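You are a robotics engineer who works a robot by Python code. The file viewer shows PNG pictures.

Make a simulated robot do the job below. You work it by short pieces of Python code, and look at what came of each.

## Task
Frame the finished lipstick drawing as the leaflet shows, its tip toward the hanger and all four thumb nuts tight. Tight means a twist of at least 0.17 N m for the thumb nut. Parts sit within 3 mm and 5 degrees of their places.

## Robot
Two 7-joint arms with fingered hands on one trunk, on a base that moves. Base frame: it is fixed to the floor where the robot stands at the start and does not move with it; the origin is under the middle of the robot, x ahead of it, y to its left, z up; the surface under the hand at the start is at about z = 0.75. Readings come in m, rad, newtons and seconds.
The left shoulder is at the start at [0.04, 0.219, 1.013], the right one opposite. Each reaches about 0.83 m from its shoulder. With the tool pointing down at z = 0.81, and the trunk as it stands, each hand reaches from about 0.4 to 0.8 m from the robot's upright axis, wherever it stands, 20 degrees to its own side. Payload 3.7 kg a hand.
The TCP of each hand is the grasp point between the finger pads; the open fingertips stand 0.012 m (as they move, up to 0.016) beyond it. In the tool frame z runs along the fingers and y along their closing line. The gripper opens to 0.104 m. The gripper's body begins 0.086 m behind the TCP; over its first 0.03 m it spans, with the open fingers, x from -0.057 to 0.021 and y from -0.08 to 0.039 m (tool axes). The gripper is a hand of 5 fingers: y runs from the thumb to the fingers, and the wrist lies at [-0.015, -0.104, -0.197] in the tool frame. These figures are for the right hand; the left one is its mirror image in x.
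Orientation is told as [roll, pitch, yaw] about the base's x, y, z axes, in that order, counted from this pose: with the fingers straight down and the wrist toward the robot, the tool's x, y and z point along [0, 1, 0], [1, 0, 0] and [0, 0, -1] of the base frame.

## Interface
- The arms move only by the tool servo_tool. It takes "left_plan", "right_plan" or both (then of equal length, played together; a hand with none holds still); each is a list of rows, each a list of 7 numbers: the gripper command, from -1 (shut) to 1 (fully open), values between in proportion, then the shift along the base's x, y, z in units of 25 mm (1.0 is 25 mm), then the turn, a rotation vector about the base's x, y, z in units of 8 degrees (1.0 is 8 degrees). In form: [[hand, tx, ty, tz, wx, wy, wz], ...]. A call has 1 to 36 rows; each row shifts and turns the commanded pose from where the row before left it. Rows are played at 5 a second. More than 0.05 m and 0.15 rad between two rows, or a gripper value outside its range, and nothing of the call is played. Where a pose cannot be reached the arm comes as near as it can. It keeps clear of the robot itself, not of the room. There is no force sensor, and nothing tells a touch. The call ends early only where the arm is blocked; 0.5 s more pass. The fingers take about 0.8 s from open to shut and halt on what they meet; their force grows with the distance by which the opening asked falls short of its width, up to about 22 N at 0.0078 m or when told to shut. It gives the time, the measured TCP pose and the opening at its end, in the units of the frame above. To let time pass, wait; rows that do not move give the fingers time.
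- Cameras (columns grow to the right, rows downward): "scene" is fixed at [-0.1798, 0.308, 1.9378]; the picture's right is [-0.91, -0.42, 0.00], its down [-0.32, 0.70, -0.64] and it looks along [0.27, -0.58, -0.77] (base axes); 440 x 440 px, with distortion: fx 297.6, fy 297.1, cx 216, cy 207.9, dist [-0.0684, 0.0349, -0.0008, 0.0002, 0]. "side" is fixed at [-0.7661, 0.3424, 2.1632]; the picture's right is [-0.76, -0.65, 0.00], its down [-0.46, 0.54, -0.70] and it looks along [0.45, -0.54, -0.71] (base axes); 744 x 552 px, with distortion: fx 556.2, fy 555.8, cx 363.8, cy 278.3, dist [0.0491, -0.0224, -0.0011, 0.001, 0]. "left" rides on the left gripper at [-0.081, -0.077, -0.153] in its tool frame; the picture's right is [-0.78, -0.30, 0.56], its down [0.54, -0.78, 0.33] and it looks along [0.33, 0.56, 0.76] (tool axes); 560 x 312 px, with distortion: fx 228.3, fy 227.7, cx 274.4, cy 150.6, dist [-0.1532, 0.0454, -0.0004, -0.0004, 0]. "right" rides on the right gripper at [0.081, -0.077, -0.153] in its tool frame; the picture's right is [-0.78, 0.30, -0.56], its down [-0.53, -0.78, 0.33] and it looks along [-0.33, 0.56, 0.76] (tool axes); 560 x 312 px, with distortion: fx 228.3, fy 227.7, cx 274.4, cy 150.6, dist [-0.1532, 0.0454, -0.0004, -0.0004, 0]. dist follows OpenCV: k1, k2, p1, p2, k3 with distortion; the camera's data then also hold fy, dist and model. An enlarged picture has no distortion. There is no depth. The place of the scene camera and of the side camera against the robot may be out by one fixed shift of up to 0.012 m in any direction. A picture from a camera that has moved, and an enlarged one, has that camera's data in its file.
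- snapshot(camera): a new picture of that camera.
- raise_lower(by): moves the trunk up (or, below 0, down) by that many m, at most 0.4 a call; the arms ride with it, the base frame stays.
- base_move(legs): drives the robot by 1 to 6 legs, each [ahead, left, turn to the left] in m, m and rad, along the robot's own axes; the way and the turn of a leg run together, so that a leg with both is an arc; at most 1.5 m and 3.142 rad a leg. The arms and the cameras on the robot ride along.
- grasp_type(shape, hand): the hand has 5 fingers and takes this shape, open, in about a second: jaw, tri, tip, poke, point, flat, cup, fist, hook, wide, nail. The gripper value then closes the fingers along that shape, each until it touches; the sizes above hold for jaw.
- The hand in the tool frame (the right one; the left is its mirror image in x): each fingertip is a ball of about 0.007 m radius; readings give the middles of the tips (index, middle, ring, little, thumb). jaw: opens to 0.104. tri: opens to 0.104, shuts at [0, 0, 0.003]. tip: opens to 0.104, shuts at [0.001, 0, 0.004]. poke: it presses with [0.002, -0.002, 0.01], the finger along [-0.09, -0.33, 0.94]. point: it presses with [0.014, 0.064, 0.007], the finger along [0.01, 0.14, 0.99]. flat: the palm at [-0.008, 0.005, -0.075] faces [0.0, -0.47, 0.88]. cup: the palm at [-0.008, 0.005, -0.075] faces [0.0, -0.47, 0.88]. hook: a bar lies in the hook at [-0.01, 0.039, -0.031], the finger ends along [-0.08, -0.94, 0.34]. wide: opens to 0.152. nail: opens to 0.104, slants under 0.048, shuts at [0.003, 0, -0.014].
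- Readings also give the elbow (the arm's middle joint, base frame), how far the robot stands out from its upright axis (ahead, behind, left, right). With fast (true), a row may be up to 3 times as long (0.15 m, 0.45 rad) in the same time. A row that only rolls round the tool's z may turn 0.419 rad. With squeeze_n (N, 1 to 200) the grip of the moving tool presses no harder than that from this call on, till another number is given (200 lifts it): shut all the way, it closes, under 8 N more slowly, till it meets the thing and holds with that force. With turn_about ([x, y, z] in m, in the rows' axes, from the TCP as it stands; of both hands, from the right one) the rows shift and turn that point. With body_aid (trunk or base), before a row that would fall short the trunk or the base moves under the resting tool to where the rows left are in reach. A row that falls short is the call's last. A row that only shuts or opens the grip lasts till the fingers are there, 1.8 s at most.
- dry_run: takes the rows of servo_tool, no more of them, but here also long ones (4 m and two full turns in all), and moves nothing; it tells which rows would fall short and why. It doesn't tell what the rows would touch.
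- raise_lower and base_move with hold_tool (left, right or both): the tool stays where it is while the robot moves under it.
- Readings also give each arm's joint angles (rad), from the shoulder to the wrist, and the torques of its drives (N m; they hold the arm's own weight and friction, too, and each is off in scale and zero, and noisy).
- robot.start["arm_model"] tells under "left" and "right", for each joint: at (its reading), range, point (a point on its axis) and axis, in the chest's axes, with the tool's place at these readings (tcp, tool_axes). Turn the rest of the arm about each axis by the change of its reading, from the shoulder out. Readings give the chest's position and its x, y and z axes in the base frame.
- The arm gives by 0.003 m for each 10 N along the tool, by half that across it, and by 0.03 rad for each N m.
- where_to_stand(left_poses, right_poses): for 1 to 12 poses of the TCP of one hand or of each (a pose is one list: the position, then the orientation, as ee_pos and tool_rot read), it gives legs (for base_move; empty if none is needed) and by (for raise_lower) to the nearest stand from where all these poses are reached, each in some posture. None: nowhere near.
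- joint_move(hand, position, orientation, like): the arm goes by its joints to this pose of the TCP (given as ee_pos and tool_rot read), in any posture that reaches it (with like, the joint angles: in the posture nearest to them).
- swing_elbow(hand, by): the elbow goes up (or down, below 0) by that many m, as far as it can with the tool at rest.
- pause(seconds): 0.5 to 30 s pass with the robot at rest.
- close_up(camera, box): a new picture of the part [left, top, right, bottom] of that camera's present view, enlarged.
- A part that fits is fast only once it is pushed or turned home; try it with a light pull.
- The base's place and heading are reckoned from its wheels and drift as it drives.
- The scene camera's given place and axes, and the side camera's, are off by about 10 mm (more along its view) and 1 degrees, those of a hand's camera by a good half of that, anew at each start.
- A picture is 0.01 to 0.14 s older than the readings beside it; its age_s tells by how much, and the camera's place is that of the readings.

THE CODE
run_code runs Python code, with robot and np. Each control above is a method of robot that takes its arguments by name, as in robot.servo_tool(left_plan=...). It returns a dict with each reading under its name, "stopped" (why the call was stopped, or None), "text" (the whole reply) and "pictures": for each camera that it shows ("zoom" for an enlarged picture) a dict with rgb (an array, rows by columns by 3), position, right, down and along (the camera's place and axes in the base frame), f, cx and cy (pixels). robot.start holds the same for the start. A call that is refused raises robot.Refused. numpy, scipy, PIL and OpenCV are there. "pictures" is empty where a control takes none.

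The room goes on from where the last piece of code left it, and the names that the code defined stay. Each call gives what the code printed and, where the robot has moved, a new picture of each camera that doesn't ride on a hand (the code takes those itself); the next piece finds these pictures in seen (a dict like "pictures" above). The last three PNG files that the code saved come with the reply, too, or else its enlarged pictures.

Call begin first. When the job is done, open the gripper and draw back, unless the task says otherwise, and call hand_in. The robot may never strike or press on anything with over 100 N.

Request:
begin()

```text
The code runs in /workdir/runs/start0.
time_s: 0.0
left_ee_pos: [0.5586, 0.1107, 0.9799]
left_tool_rot: [0.0, 0.002, 0.0]
left_opening: 0.1032
left_shape: jaw
left_fingertips: [[-0.0058, 0.0577, 0.0035], [0.0113, 0.0588, 0.0046], [0.0276, 0.0598, 0.0001], [0.0427, 0.0571, -0.0191], [0.0, -0.0594, 0.0022]]
left_joint angles: [1.389, 0.316, -0.709, 1.606, 0.728, -1.97, 0.75]
left_joint torques: [17.11, 0.74, 3.89, 2.76, -0.49, 0.55, 0.29]
left_elbow: [0.3428, 0.3035, 0.9736]
right_ee_pos: [0.508, -0.2338, 1.0184]
right_tool_rot: [0.0, 0.002, -0.001]
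right_opening: 0.1036
right_shape: jaw
right_fingertips: [[0.0058, 0.0579, 0.0028], [-0.0115, 0.0595, 0.0041], [-0.0278, 0.0588, 0.0004], [-0.0434, 0.0569, -0.0183], [-0.0003, -0.0589, 0.001]]
right_joint angles: [1.6, 0.796, -0.897, 1.778, -1.951, 1.84, -2.356]
right_joint torques: [13.56, -0.38, 5.31, 0.37, -0.42, -0.63, -0.18]
right_elbow: [0.2714, -0.4316, 1.0333]
trunk travel left (down, up): [-0.25, 0.221]
robot x, y, heading: [-0.0005, 0.0044, 0.0]
stands out: [0.634, 0.418, 0.38, 0.515]
chest position: [0.0018, -0.0005, 1.0131]
chest axes: [[1.0, 0.0, -0.0021], [0.0, 1.0, 0.0007], [0.0021, -0.0007, 1.0]]
at 0 s; pictures: scene, side
```

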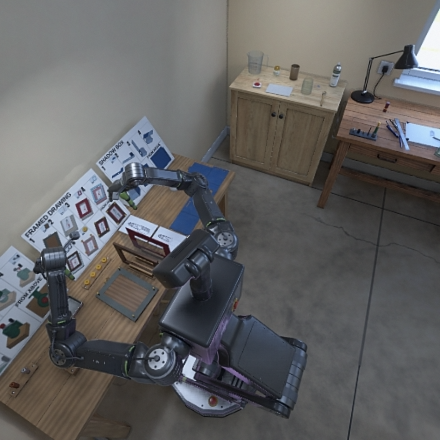

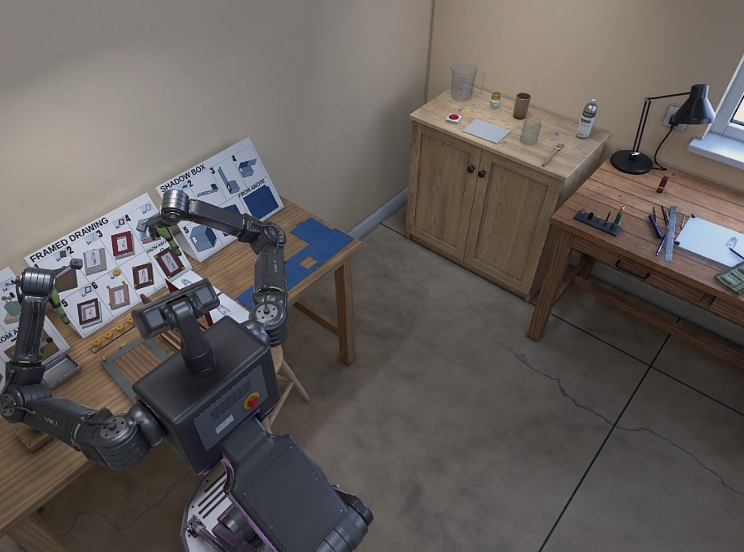

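```python
from PIL import Image
import cv2, json
print(robot.start.keys())
print(robot.start['arm_model'])
def save(p,name,scale=1):
    im=Image.fromarray(np.asarray(p['rgb']).astype(np.uint8))
    if scale!=1: im=im.resize((int(im.width*scale),int(im.height*scale)),Image.LANCZOS)
    im.save(name)
r=robot.close_up(camera='side',box=[20,190,220,350]); print(r['text']); save(r['pictures']['zoom'],'a.png')
r=robot.snapshot(camera='left'); save(r['pictures']['left'],'b.png',2); print({k:v for k,v in r['pictures']['left'].items() if k!='rgb'})
r=robot.snapshot(camera='right'); save(r['pictures']['right'],'c.png',2)
```

```text
dict_keys(['stopped', 'text', 'time_s', 'left_ee_pos', 'left_tool_rot', 'left_opening', 'left_shape', 'left_fingertips', 'left_joint angles', 'left_joint torques', 'left_elbow', 'right_ee_pos', 'right_tool_rot', 'right_opening', 'right_shape', 'right_fingertips', 'right_joint angles', 'right_joint torques', 'right_elbow', 'trunk travel left (down, up)', 'robot x, y, heading', 'stands out', 'chest position', 'chest axes', 'pictures', 'arm_model'])
{'left': {'at': [1.38876, 0.31608, -0.70825, 1.60553, 0.7285, -1.9696, 0.75084], 'range': [[-1.15192, 2.96706], [-0.40143, 2.56563], [-2.56563, 2.56563], [0.03491, 2.51327], [-2.86234, 2.86234], [-2.00713, 2.00713], [-3.00197, 3.00197]], 'point': [[0.0379, 0.1514, 0.0006], [0.0379, 0.2199, 0.0005], [0.1268, 0.2495, -0.0157], [0.3412, 0.3061, -0.0393], [0.3884, 0.253, 0.025], [0.4486, 0.128, 0.1678], [0.4818, 0.1279, 0.124]], 'axis': [[0.0, -1.0, 0.0007], [0.1789, 0.0007, 0.9839], [-0.9351, -0.3107, 0.1703], [0.1159, -0.7224, -0.6817], [-0.3022, 0.6281, -0.717], [-0.5434, -0.7315, -0.4118], [-0.6044, 0.0005, 0.7967]], 'slides': [False, False, False, False, False, False, False], 'tcp': [0.5537, 0.1128, -0.0291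], 'tool_axes': [[-0.0001, 1.0, -0.0007], [1.0, 0.0001, 0.0032], [0.0032, -0.0007, -1.0]]}, 'right': {'at': [1.60117, 0.79639, -0.89727, 1.77762, -1.95058, 1.83888, -2.35637], 'range': [[-1.15192, 2.96706], [-0.40143, 2.56563], [-2.56563, 2.56563], [0.03491, 2.51327], [-2.86234, 2.86234], [-2.00713, 2.00713], [-3.00197, 3.00197]], 'point': [[0.0379, -0.1499, 0.0008], [0.0379, -0.2184, 0.0008], [0.1044, -0.2864, 0.003], [0.2703, -0.4342, 0.021], [0.3221, -0.382, 0.0825], [0.3984, -0.2462, 0.2064], [0.4317, -0.2462, 0.1626]], 'axis': [[0.0, -1.0, 0.0007], [0.0325, -0.0007, -0.9995], [0.6989, -0.7148, 0.0232], [-0.471, -0.4356, 0.7671], [0.3832, 0.6822, 0.6227], [-0.5633, 0.7068, -0.4278], [0.6043, -0.0006, -0.7967]], 'slides': [False, False, False, False, False, False, False], 'tcp': [0.5035, -0.2313, 0.0095], 'tool_axes': [[-0.0001, 1.0, -0.0008], [1.0, 0.0001, 0.0032], [0.0032, -0.0008, -1.0]]}}
3.46 times; it has an f, cx and cy of its own
{'position': array([0.4822, 0.0312, 1.1328]), 'right': array([-0.2971, -0.775 , -0.5577]), 'down': array([-0.7774,  0.5355, -0.3299]), 'along': array([ 0.5544,  0.3356, -0.7616]), 'f': 228.3, 'cx': 274.4, 'cy': 150.6, 'fy': 227.7, 'dist': array([-0.1532,  0.0454, -0.0004, -0.0004,  0.    ]), 'model': 'radial', 'age_s': 0.099}
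at 0 s; pictures: a.png, b.png, c.png
```

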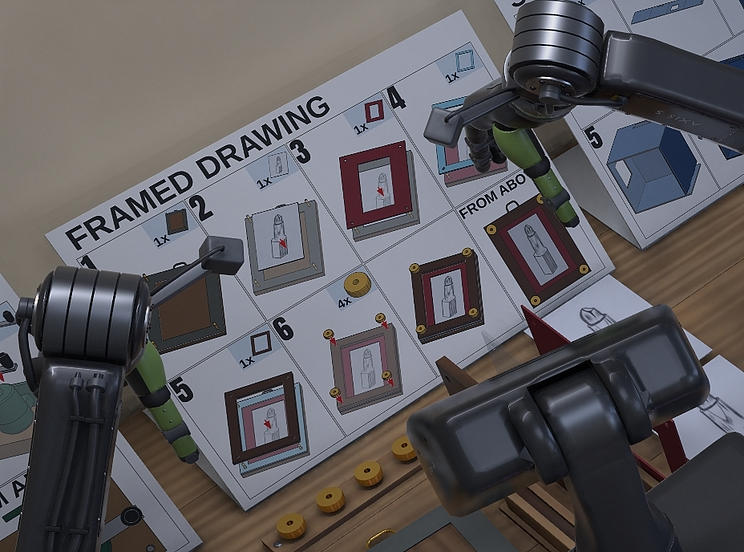

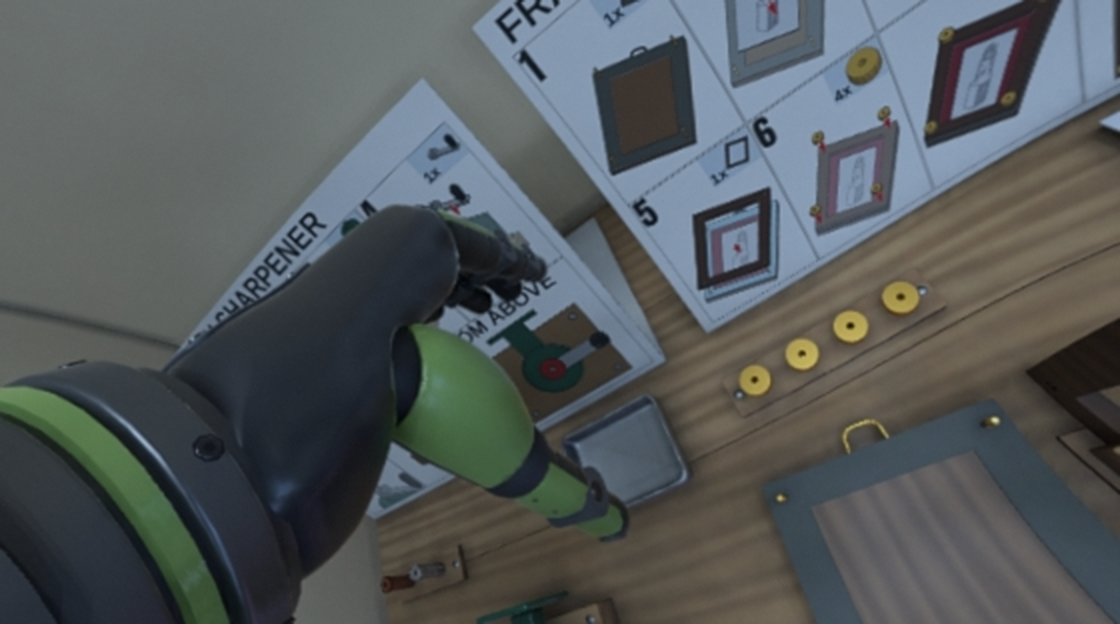

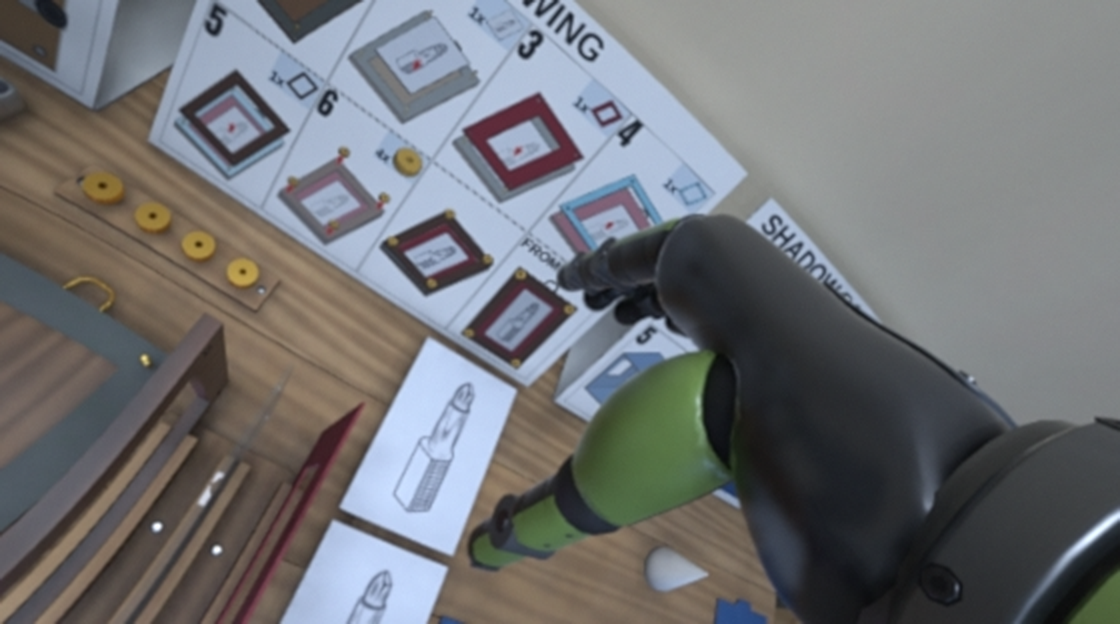

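```python
def cu(cam,box,name):
    r=robot.close_up(camera=cam,box=box); p=r['pictures']['zoom']; save(p,name); return p
p=cu('side',[60,260,260,410],'a.png')
p=cu('scene',[60,180,220,340],'b.png')
p=cu('right',[0,100,290,312],'c.png')
print({k:v for k,v in p.items() if k!='rgb'}, p['rgb'].shape)
```

```text
{'position': array([ 0.4303, -0.1524,  1.1709]), 'right': array([ 0.2944, -0.7772,  0.5561]), 'down': array([-0.7777, -0.533 , -0.3334]), 'along': array([ 0.5555, -0.3343, -0.7614]), 'f': 296.9, 'cx': 436.1, 'cy': 75.0, 'age_s': 0.071} (312, 560, 3)
at 0 s; pictures: a.png, b.png, c.png
```

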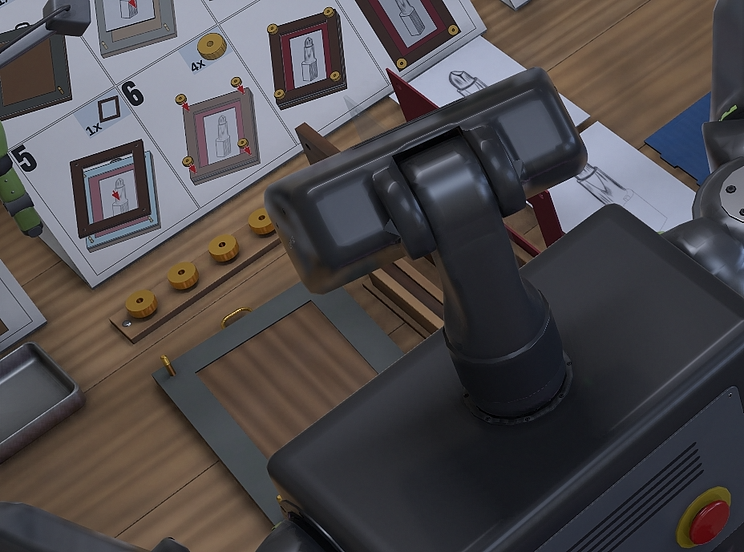

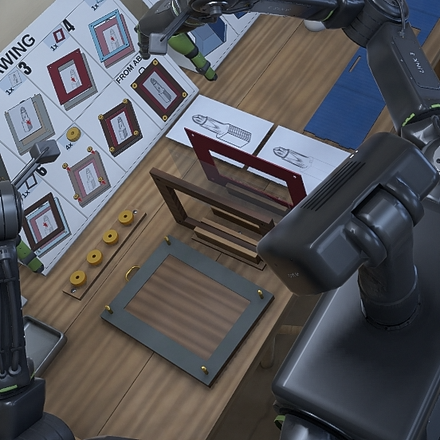

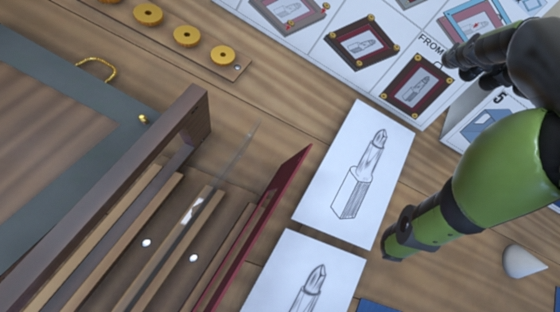

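```python
p=cu('side',[36,220,160,312],'a.png')
p=cu('right',[170,0,380,130],'b.png')
p=cu('scene',[100,200,190,270],'c.png')
```

```text
at 0 s; pictures: a.png, b.png, c.png
```

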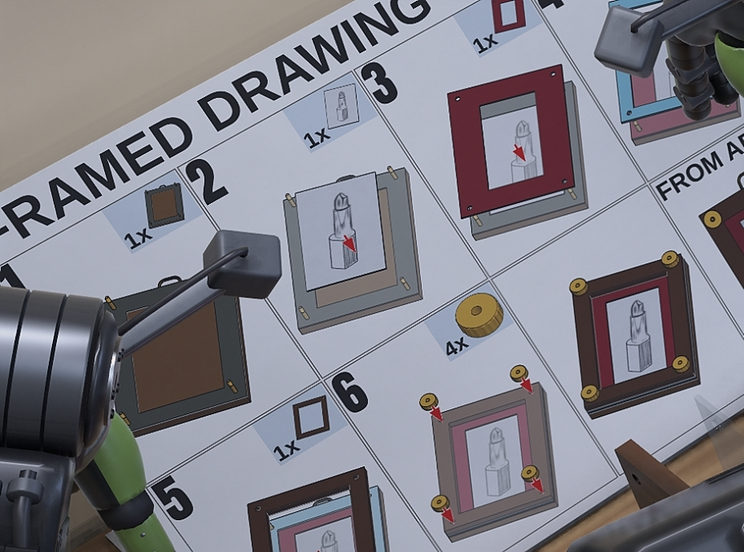

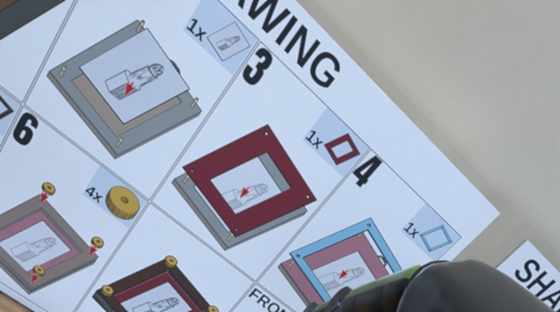

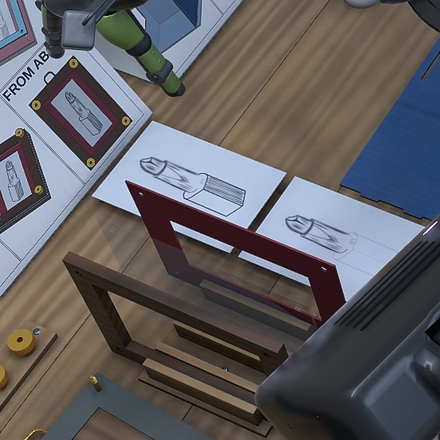

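```python
from scipy.spatial.transform import Rotation as Rot
def K_of(p): 
    return np.array([[p['f'],0,p['cx']],[0,p.get('fy',p['f']),p['cy']],[0,0,1.]])
def Rc(p):
    M=np.array([p['right'],p['down'],p['along']],float).T
    u,s,vt=np.linalg.svd(M); return u@vt
def ray(p,uv):
    d=p.get('dist',None)
    d=np.zeros(5) if d is None else np.array(d,float)
    n=cv2.undistortPointsIter(np.array([[uv]],float),K_of(p),d,None,None,(cv2.TERM_CRITERIA_COUNT|cv2.TERM_CRITERIA_EPS,100,1e-10))[0,0]
    v=Rc(p)@np.array([n[0],n[1],1.]); return np.array(p['position'],float),v/np.linalg.norm(v)
def bp(p,uv,z):
    o,v=ray(p,uv); return o+v*(z-o[2])/v[2]
def proj(p,X):
    X=np.atleast_2d(np.array(X,float)); c=(X-np.array(p['position']))@Rc(p)
    d=p.get('dist',None); d=np.zeros(5) if d is None else np.array(d,float)
    uv,_=cv2.projectPoints(c,np.zeros(3),np.zeros(3),K_of(p),d); return uv[:,0]
def tri(obs):
    A=np.zeros((3,3));b=np.zeros(3);L=[]
    for p,uv in obs:
        o,v=ray(p,uv);M=np.eye(3)-np.outer(v,v);A+=M;b+=M@o;L.append((o,M))
    X=np.linalg.solve(A,b); return X,[float(np.linalg.norm(M@(X-o))) for o,M in L]
np.set_printoptions(precision=4,suppress=True,linewidth=160)
S=robot.close_up(camera='scene',box=[60,180,220,340])['pictures']['zoom']
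for n,uv in dict(b1=(170,239),b2=(274,296),b3=(210,384),b4=(101,318),nut1=(126,218),nut4=(78,279),d1=(197,94),d2=(277,123),d3=(252,156),d4=(167,136),rack1=(191,240),rack2=(265,270),edge1=(295,297),edge2=(215,420)).items():
    print(n,bp(S,uv,0.755))
L0=robot.snapshot(camera='left')['pictures']['left'];R0=robot.snapshot(camera='right')['pictures']['right']
for n,a,b in [('nut1',(450,148.5),(121,136)),('nut2',(425,163),(99,122.5)),('nut3',(401,177),(76.5,108.5)),('nut4',(377.5,190),(51.5,93.5)),('stud',(496,211),(73,180))]:
    print(n,tri([(L0,a),(R0,b)]))
```

```text
b1 [ 0.473  -0.0858  0.755 ]
b2 [ 0.2643 -0.0728  0.755 ]
b3 [0.2768 0.0827 0.755 ]
b4 [0.4872 0.0698 0.755 ]
nut1 [ 0.5639 -0.0869  0.755 ]
nut4 [0.5629 0.0338 0.755 ]
d1 [ 0.6121 -0.3576  0.755 ]
d2 [ 0.4385 -0.3629  0.755 ]
d3 [ 0.4403 -0.2819  0.755 ]
d4 [ 0.6043 -0.254   0.755 ]
rack1 [ 0.4404 -0.0988  0.755 ]
rack2 [ 0.3009 -0.1045  0.755 ]
edge1 [ 0.2335 -0.0852  0.755 ]
edge2 [0.2412 0.1217 0.755 ]
nut1 (array([ 0.5704, -0.0619,  0.776 ]), [0.002367234839697696, 0.0023672348396973817])
nut2 (array([ 0.57  , -0.0228,  0.7778]), [0.002499756311531489, 0.00249975631153144])
nut3 (array([0.5697, 0.0156, 0.7792]), [0.002255016571544746, 0.0022550165715448604])
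nut4 (array([0.5691, 0.0539, 0.7817]), [0.0023952037095933106, 0.0023952037095932265])
stud (array([ 0.4765, -0.0525,  0.7867]), [0.003230528577717392, 0.003230528577717408])
at 0 s; pictures: 011_zoom.png
```

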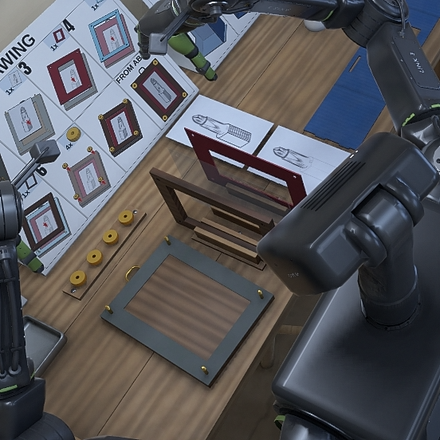

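```python
r=robot.snapshot(camera='left'); print(r.keys()); print(r['text'])
R0m=np.array([[0,1,0],[1,0,0],[0,0,-1.]]).T
def R_of(rpy): return Rot.from_euler('xyz',rpy).as_matrix()@R0m
def rpy_of(R): return Rot.from_matrix(R@R0m.T).as_euler('xyz')
AM=robot.start['arm_model']
def fk_chest(hand,q,allpts=False):
    m=AM[hand]; R=np.eye(3); t=np.zeros(3); pts=[];axs=[]
    for i in range(7):
        a=np.array(m['axis'][i]);a=a/np.linalg.norm(a);p=np.array(m['point'][i])
        pts.append(R@p+t);axs.append(R@a)
        Ri=Rot.from_rotvec(a*(q[i]-m['at'][i])).as_matrix(); ti=p-Ri@p
        t=R@ti+t; R=R@Ri
    P=R@np.array(m['tcp'])+t; T=R@np.array(m['tool_axes']).T
    return (P,T,np.array(pts),np.array(axs)) if allpts else (P,T)
print(fk_chest('left',r['left_joint angles']) if 'left_joint angles' in r else None)
import inspect
print([m for m in dir(robot) if not m.startswith('_')])
```

```text
dict_keys(['stopped', 'text', 'taken', 'pictures'])
taken
None
['Refused', 'start']
at 0 s; pictures: none, as the robot has not moved
```

```python
ST=dict(robot.start)
def upd(r):
    for k,v in r.items():
        if k not in('pictures',): ST[k]=v
    if r.get('stopped'): print('STOPPED:',r['stopped'])
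    return r
def pose(h): return np.array(ST[h+'_ee_pos'],float),R_of(ST[h+'_tool_rot'])
def show(h=None):
    for hh in ([h] if h else ['left','right']):
        print(hh,'pos',np.array(ST[hh+'_ee_pos']),'rpy',np.degrees(ST[hh+'_tool_rot']).round(2),'open',ST[hh+'_opening'],'q',np.array(ST[hh+'_joint angles']).round(2),'t',ST['time_s'])
r=upd(robot.base_move(legs=[[-0.15,0,0]])); print(r['text'])
```

```text
time_s: 2.0
left_ee_pos: [0.4079, 0.1122, 0.9811]
left_tool_rot: [0.001, 0.002, 0.003]
left_opening: 0.1037
left_shape: jaw
left_fingertips: [[-0.0058, 0.0577, 0.0035], [0.0113, 0.0588, 0.0046], [0.0276, 0.0598, 0.0001], [0.0427, 0.0571, -0.0191], [0.0, -0.0594, 0.0022]]
left_joint angles: [1.389, 0.316, -0.709, 1.604, 0.728, -1.97, 0.75]
left_joint torques: [17.15, 0.29, 3.58, 2.71, -0.51, 0.6, 0.21]
left_elbow: [0.1941, 0.3059, 0.9711]
right_ee_pos: [0.3591, -0.2315, 1.0189]
right_tool_rot: [0.002, 0.001, 0.004]
right_opening: 0.1033
right_shape: jaw
right_fingertips: [[0.0058, 0.0579, 0.0028], [-0.0115, 0.0595, 0.0041], [-0.0278, 0.0588, 0.0004], [-0.0434, 0.0569, -0.0183], [-0.0003, -0.0589, 0.001]]
right_joint angles: [1.6, 0.796, -0.897, 1.777, -1.95, 1.84, -2.356]
right_joint torques: [12.84, -0.68, 5.19, 0.15, -0.45, -0.73, -0.18]
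right_elbow: [0.1233, -0.4351, 1.034]
trunk travel left (down, up): [-0.25, 0.221]
robot x, y, heading: [-0.1468, -0.0001, 0.003]
stands out: [0.634, 0.418, 0.379, 0.515]
chest position: [-0.1466, -0.0015, 1.0132]
chest axes: [[1.0, 0.0029, -0.0021], [-0.0029, 1.0, 0.0008], [0.0021, -0.0007, 1.0]]
at 2 s; pictures: scene, side
```

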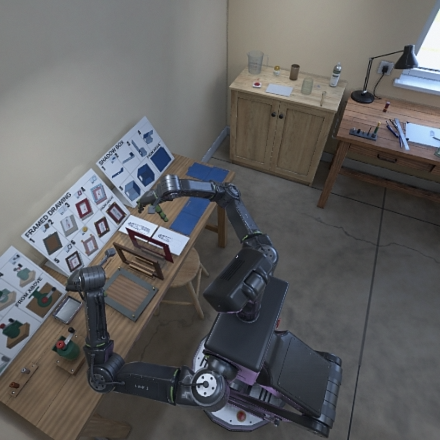

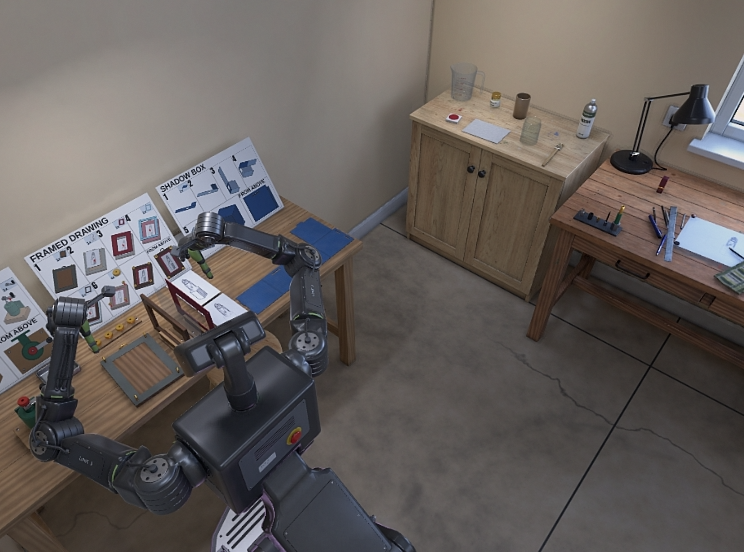

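```python
p=cu('side',[85,195,209,287],'a.png')
p=cu('side',[90,305,214,410],'b.png')
p=cu('side',[130,255,254,347],'c.png')
```

```text
at 2 s; pictures: a.png, b.png, c.png
```

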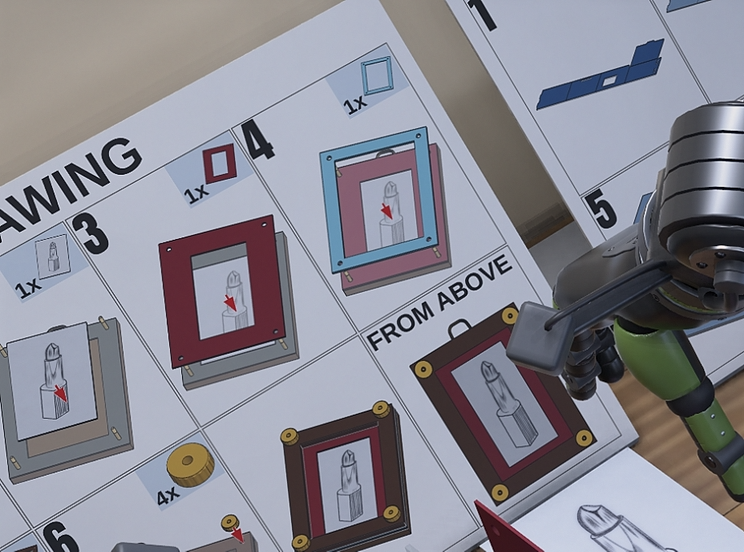

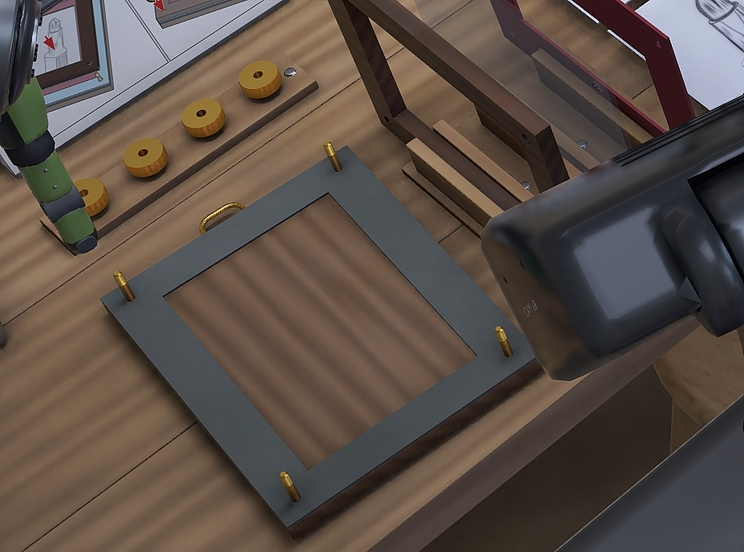

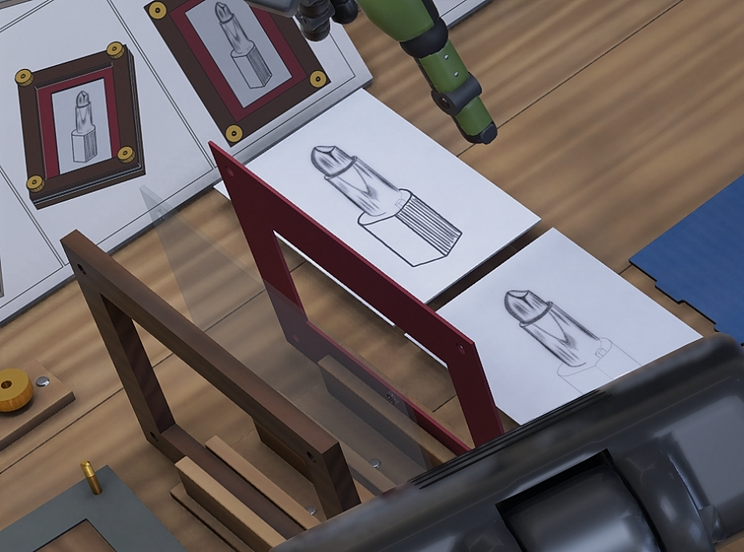

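```python
GR={'left':1.0,'right':1.0}
CMD={h:pose(h) for h in('left','right')}
def rows_between(p0,R0_,p1,R1,g0,g1,v=0.03,w=0.12,n=None):
    dp=np.array(p1)-p0; rv=Rot.from_matrix(R1@R0_.T).as_rotvec()
    if n is None: n=max(1,int(np.ceil(max(np.linalg.norm(dp)/v,np.linalg.norm(rv)/w)-1e-9)))
    return [[float(g0+(g1-g0)*(i+1)/n),*map(float,dp/n/0.025),*map(float,np.degrees(rv)/n/8)] for i in range(n)]
def play(h,rows,**kw):
    r=None
    for i in range(0,len(rows),36):
        r=upd(robot.servo_tool(**{h+'_plan':rows[i:i+36]},**kw))
        if r.get('stopped'): break
    return r
def go(h,p=None,R=None,g=None,v=0.03,w=0.12,n=None,frm='meas',**kw):
    p0,R0_=pose(h) if frm=='meas' else CMD[h]
    p1=p0 if p is None else np.array(p,float); R1=R0_ if R is None else R
    g1=GR[h] if g is None else g
    rows=rows_between(p0,R0_,p1,R1,g1,g1,v,w,n)
    r=play(h,rows,**kw); GR[h]=g1; CMD[h]=(p1,R1)
    pm,Rm=pose(h)
    e=pm-p1; er=np.degrees(Rot.from_matrix(Rm@R1.T).as_rotvec())
    print(h,'at',pm,'err mm',(e*1000).round(1),'deg',er.round(2),'open',ST[h+'_opening'])
    return r
def D(r,p,y): return R_of(np.radians([r,p,y]))
PICS={}
def snap(cam,key=None,name=None,scale=2):
    p=robot.snapshot(camera=cam)['pictures'][cam]
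    p=dict(p)
    if cam in('left','right'): p['tcp']=pose(cam); p['q']=list(ST[cam+'_joint angles'])
    p['cam']=cam
    if key: PICS[key]=p
    if name: save(p,name,scale)
    return p
def zoom(cam,box,key=None,name=None,scale=1):
    p=dict(robot.close_up(camera=cam,box=[float(b) for b in box])['pictures']['zoom']); p['cam']=cam
    if cam in('left','right'): p['tcp']=pose(cam)
    if key: PICS[key]=p
    if name: save(p,name,scale)
    return p
p=snap('left','L1','a.png'); print(p['position'],pose('left')[1].T@(p['position']-pose('left')[0]))
p=snap('right','R1','b.png'); print(p['position'],pose('right')[1].T@(p['position']-pose('right')[0]))
```

```text
[0.3329 0.0318 1.1325] [-0.08   -0.0755 -0.1513]
[ 0.2805 -0.1516  1.1711] [ 0.0805 -0.0784 -0.152 ]
at 2 s; pictures: a.png, b.png
```

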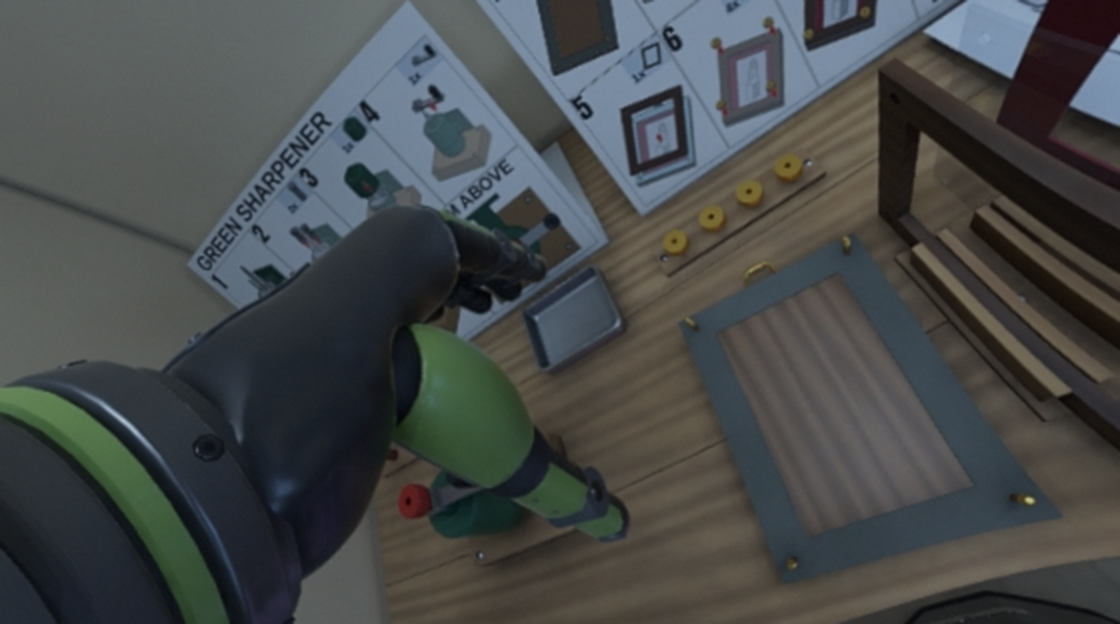

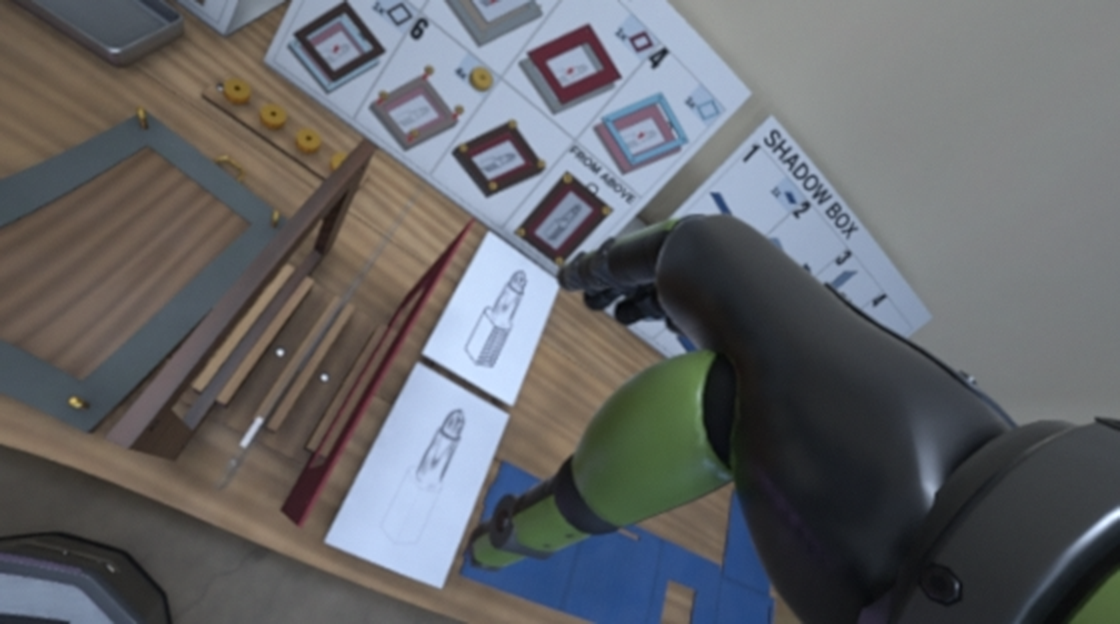

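```python
import time
t=time.time(); p=zoom('left',[280,78,560,234],name='a.png',scale=2); print(time.time()-t, p['f'],p['cx'],p['cy'],p['position'],p['rgb'].shape)
t=time.time(); p=zoom('left',[380,90,473.3,142],name='b.png',scale=2); print(time.time()-t, p['f'],p['cx'],p['cy'],p['position'])
t=time.time(); p=zoom('left',[460,10,553.3,62],name='c.png',scale=2); print(time.time()-t, p['f'],p['cx'],p['cy'],p['position'])
import os; print(os.cpu_count(), cv2.__version__)
```

```text
1.466064691543579 398.5 -9.9 144.8 [0.3329 0.0318 1.1325] (312, 560, 3)
1.0393080711364746 1115.5 -534.0 344.3 [0.3329 0.0318 1.1325]
0.943434476852417 1151.3 -1046.7 814.3 [0.3329 0.0318 1.1325]
2 4.12.0
at 2 s; pictures: a.png, b.png, c.png
```

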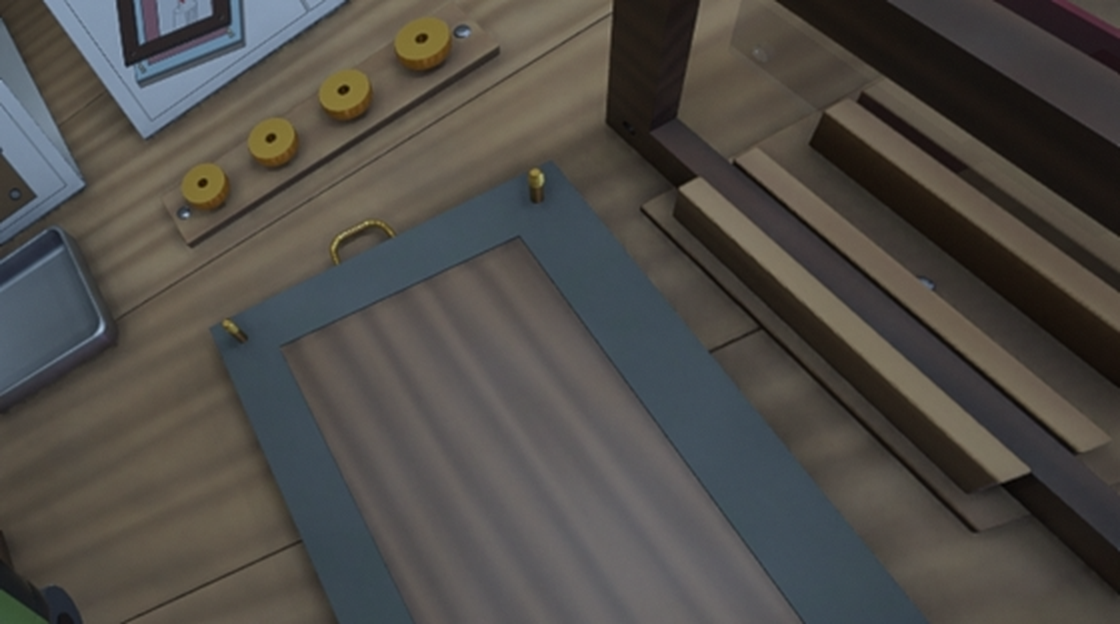

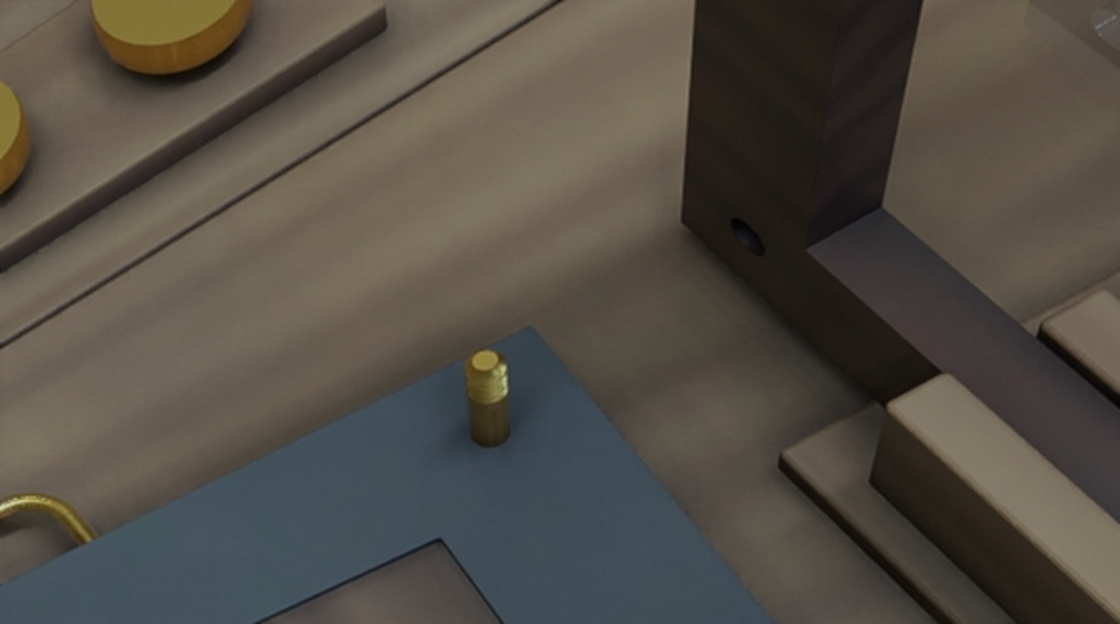

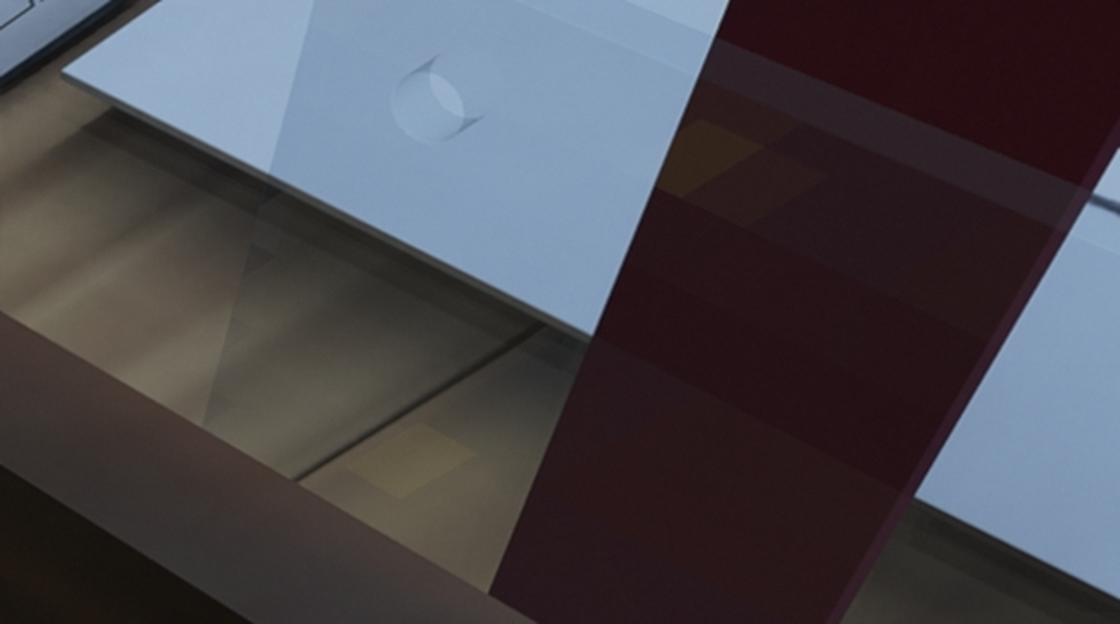

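```python
def chest():
    return np.array(ST['chest position'],float),np.array(ST['chest axes'],float).T
def fk(h,q):
    c,C=chest();P,T=fk_chest(h,q);return c+C@P,C@T
def ik(h,p,R,q0=None,dz=0,iters=150,dxy=(0,0)):
    c,C=chest(); c=c+np.array([dxy[0],dxy[1],dz]); pc=C.T@(np.array(p)-c); Rc_=C.T@R
    rg=np.array(AM[h]['range']); q=np.array(ST[h+'_joint angles'] if q0 is None else q0,float)
    for it in range(iters):
        P,T,pts,axs=fk_chest(h,q,True)
        e=np.r_[pc-P,0.25*Rot.from_matrix(Rc_@T.T).as_rotvec()]
        if np.linalg.norm(e)<2e-4: break
        J=np.vstack([np.cross(axs,P-pts).T,0.25*axs.T])
        act=np.ones(7)
        for k in range(3):
            Ja=J*act; dq=Ja.T@np.linalg.solve(Ja@Ja.T+1e-4*np.eye(6),e)
            bad=((q<=rg[:,0]+0.021)&(dq<0))|((q>=rg[:,1]-0.021)&(dq>0))
            if not bad.any():break
            act[bad]=0
        m=np.abs(dq).max(); 
        if m>0.25: dq*=0.25/m
        q=np.clip(q+dq,rg[:,0]+0.02,rg[:,1]-0.02)
    return q,np.linalg.norm(e)
for h in('left','right'): print(fk(h,ST[h+'_joint angles'])[0],pose(h)[0])
def dry(h,poses,g=None,v=0.05,w=0.15):
    p0,R0_=pose(h);rows=[]
    for p,R in poses:
        rows+=rows_between(p0,R0_,p,R,GR[h],GR[h],n=2);p0,R0_=np.array(p,float),R
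    r=robot.dry_run(**{h+'_plan':rows}); return r
LP=[((0.42,0.10,1.0),(0,0,-30)),((0.42,0.03,1.02),(0,0,-60)),((0.40,0.15,0.98),(-20,0,-30)),((0.36,0.15,0.97),(-30,-20,-30)),((0.45,0.15,0.98),(-20,20,-20)),((0.42,0.15,0.93),(-45,0,-45)),((0.42,0.03,1.02),(0,-10,15))]
for p,e in LP:
    print(p,e,ik('left',p,D(*e)))
r=dry('left',[(p,D(*e)) for p,e in LP[:4]]); print(r['text'])
```

```text
[0.4069 0.1132 0.9827] [0.4079 0.1122 0.9811]
[ 0.3575 -0.2314  1.0209] [ 0.3591 -0.2315  1.0189]
(0.42, 0.1, 1.0) (0, 0, -30) (array([ 1.4236,  0.3238, -0.6392,  1.4389,  0.9907, -1.7856,  0.2423]), np.float64(9.220495556162452e-05))
(0.42, 0.03, 1.02) (0, 0, -60) (array([ 1.5346,  0.1512, -0.6369,  1.1201,  1.208 , -1.7314, -0.2406]), np.float64(7.965723996661312e-05))
(0.4, 0.15, 0.98) (-20, 0, -30) (array([ 1.2539,  0.4493, -0.4085,  1.4389,  1.2217, -1.7792,  0.2509]), np.float64(1.8259874420510788e-06))
(0.36, 0.15, 0.97) (-30, -20, -30) (array([ 0.8826,  0.5646, -0.159 ,  1.794 ,  1.3855, -1.4826,  0.2393]), np.float64(6.837001302157976e-07))
(0.45, 0.15, 0.98) (-20, 20, -20) (array([ 1.5568,  0.244 , -0.5693,  0.7834,  1.0556, -1.8813,  0.2132]), np.float64(1.0526132514510253e-05))
(0.42, 0.15, 0.93) (-45, 0, -45) (array([ 1.2659,  0.3389, -0.3197,  0.8316,  1.4748, -1.8131, -0.1311]), np.float64(1.2575316976661414e-05))
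(0.42, 0.03, 1.02) (0, -10, 15) (array([ 1.5873,  0.1135, -0.9655,  1.4618,  0.59  , -1.985 ,  1.1156]), np.float64(4.0454910563236915e-05))
every row is in reach
left fingertips at the last pose, as now bent (base frame): [[0.403, 0.118, 0.991], [0.413, 0.129, 0.982], [0.424, 0.142, 0.978], [0.43, 0.164, 0.985], [0.311, 0.178, 0.949]]
at 2 s; pictures: scene, side
```

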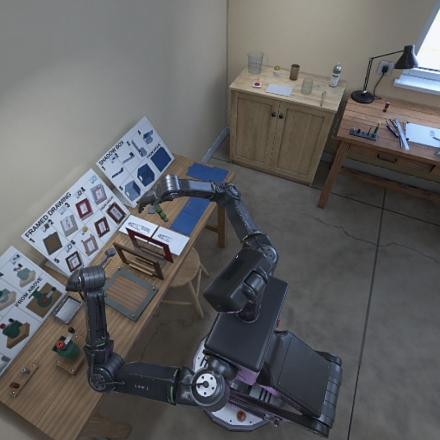

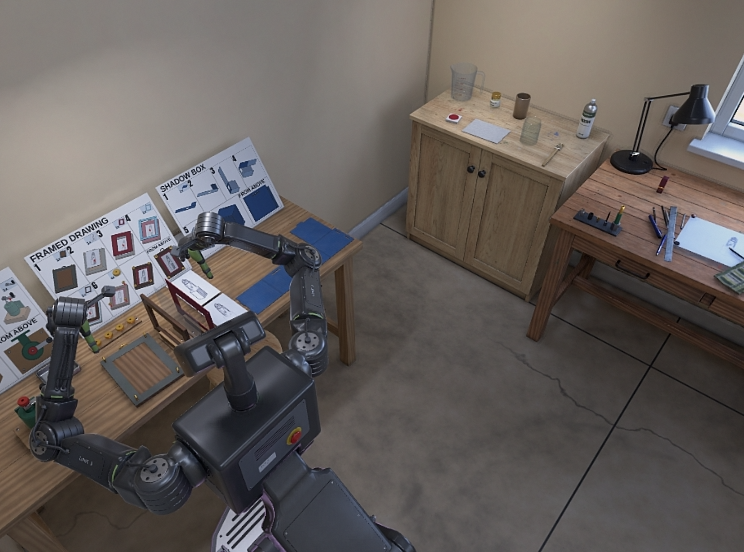

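```python
VIEWS=[]
def tiles(cam):
    W,H=560/3,104
    idx=[(0,0),(1,0),(2,0),(1,1),(2,1),(2,2)] if cam=='left' else [(0,0),(1,0),(2,0),(0,1),(1,1),(0,2)]
    full=snap(cam); T=[zoom(cam,[i*W,j*H,(i+1)*W,(j+1)*H]) for i,j in idx]
    v=dict(cam=cam,full=full,tiles=T,tcp=pose(cam),q=list(ST[cam+'_joint angles']),chest=chest()); VIEWS.append(v); return v
def sheet(ims,name,cols=3,scale=1):
    ims=[np.asarray(i['rgb'] if isinstance(i,dict) else i).astype(np.uint8) for i in ims]
    h=max(i.shape[0] for i in ims);w=max(i.shape[1] for i in ims);rows=(len(ims)+cols-1)//cols
    o=np.zeros((rows*h,cols*w,3),np.uint8)
    for k,i in enumerate(ims): o[(k//cols)*h:(k//cols)*h+i.shape[0],(k%cols)*w:(k%cols)*w+i.shape[1]]=i
    save({'rgb':o},name,scale)
tiles('left');tiles('right')
for p,e in LP[:6]:
    go('left',p,D(*e)); tiles('left')
sheet([v['full'] for v in VIEWS[2:]],'a.png')
show()
```

```text
left at [0.4196 0.1009 1.0005] err mm [-0.4  0.9  0.5] deg [-0.02  0.08 -0.08] open 0.1037
left at [0.4196 0.0305 1.02  ] err mm [-0.4  0.5  0. ] deg [ 0.14 -0.12 -0.16] open 0.1037
left at [0.3998 0.1513 0.9789] err mm [-0.2  1.3 -1.1] deg [-0.05 -0.1   0.32] open 0.1037
left at [0.3602 0.1482 0.9707] err mm [ 0.2 -1.8  0.7] deg [ 0.07  0.16 -0.09] open 0.1037
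left at [0.449  0.1492 0.9804] err mm [-1.  -0.8  0.4] deg [ 0.   -0.    0.23] open 0.1037
left at [0.4213 0.1517 0.9302] err mm [1.3 1.7 0.2] deg [-0.23 -0.34 -0.09] open 0.1037
left pos [0.4213 0.1517 0.9302] rpy [-44.92  -0.4  -45.09] open 0.1037 q [ 1.29  0.39 -0.45  0.85  1.6  -1.76 -0.12] t 12.9
right pos [ 0.3596 -0.231   1.019 ] rpy [0.11 0.06 0.23] open 0.1033 q [ 1.61  0.79 -0.9   1.77 -1.95  1.85 -2.36] t 12.9
at 13 s; pictures: scene, side, a.png
```

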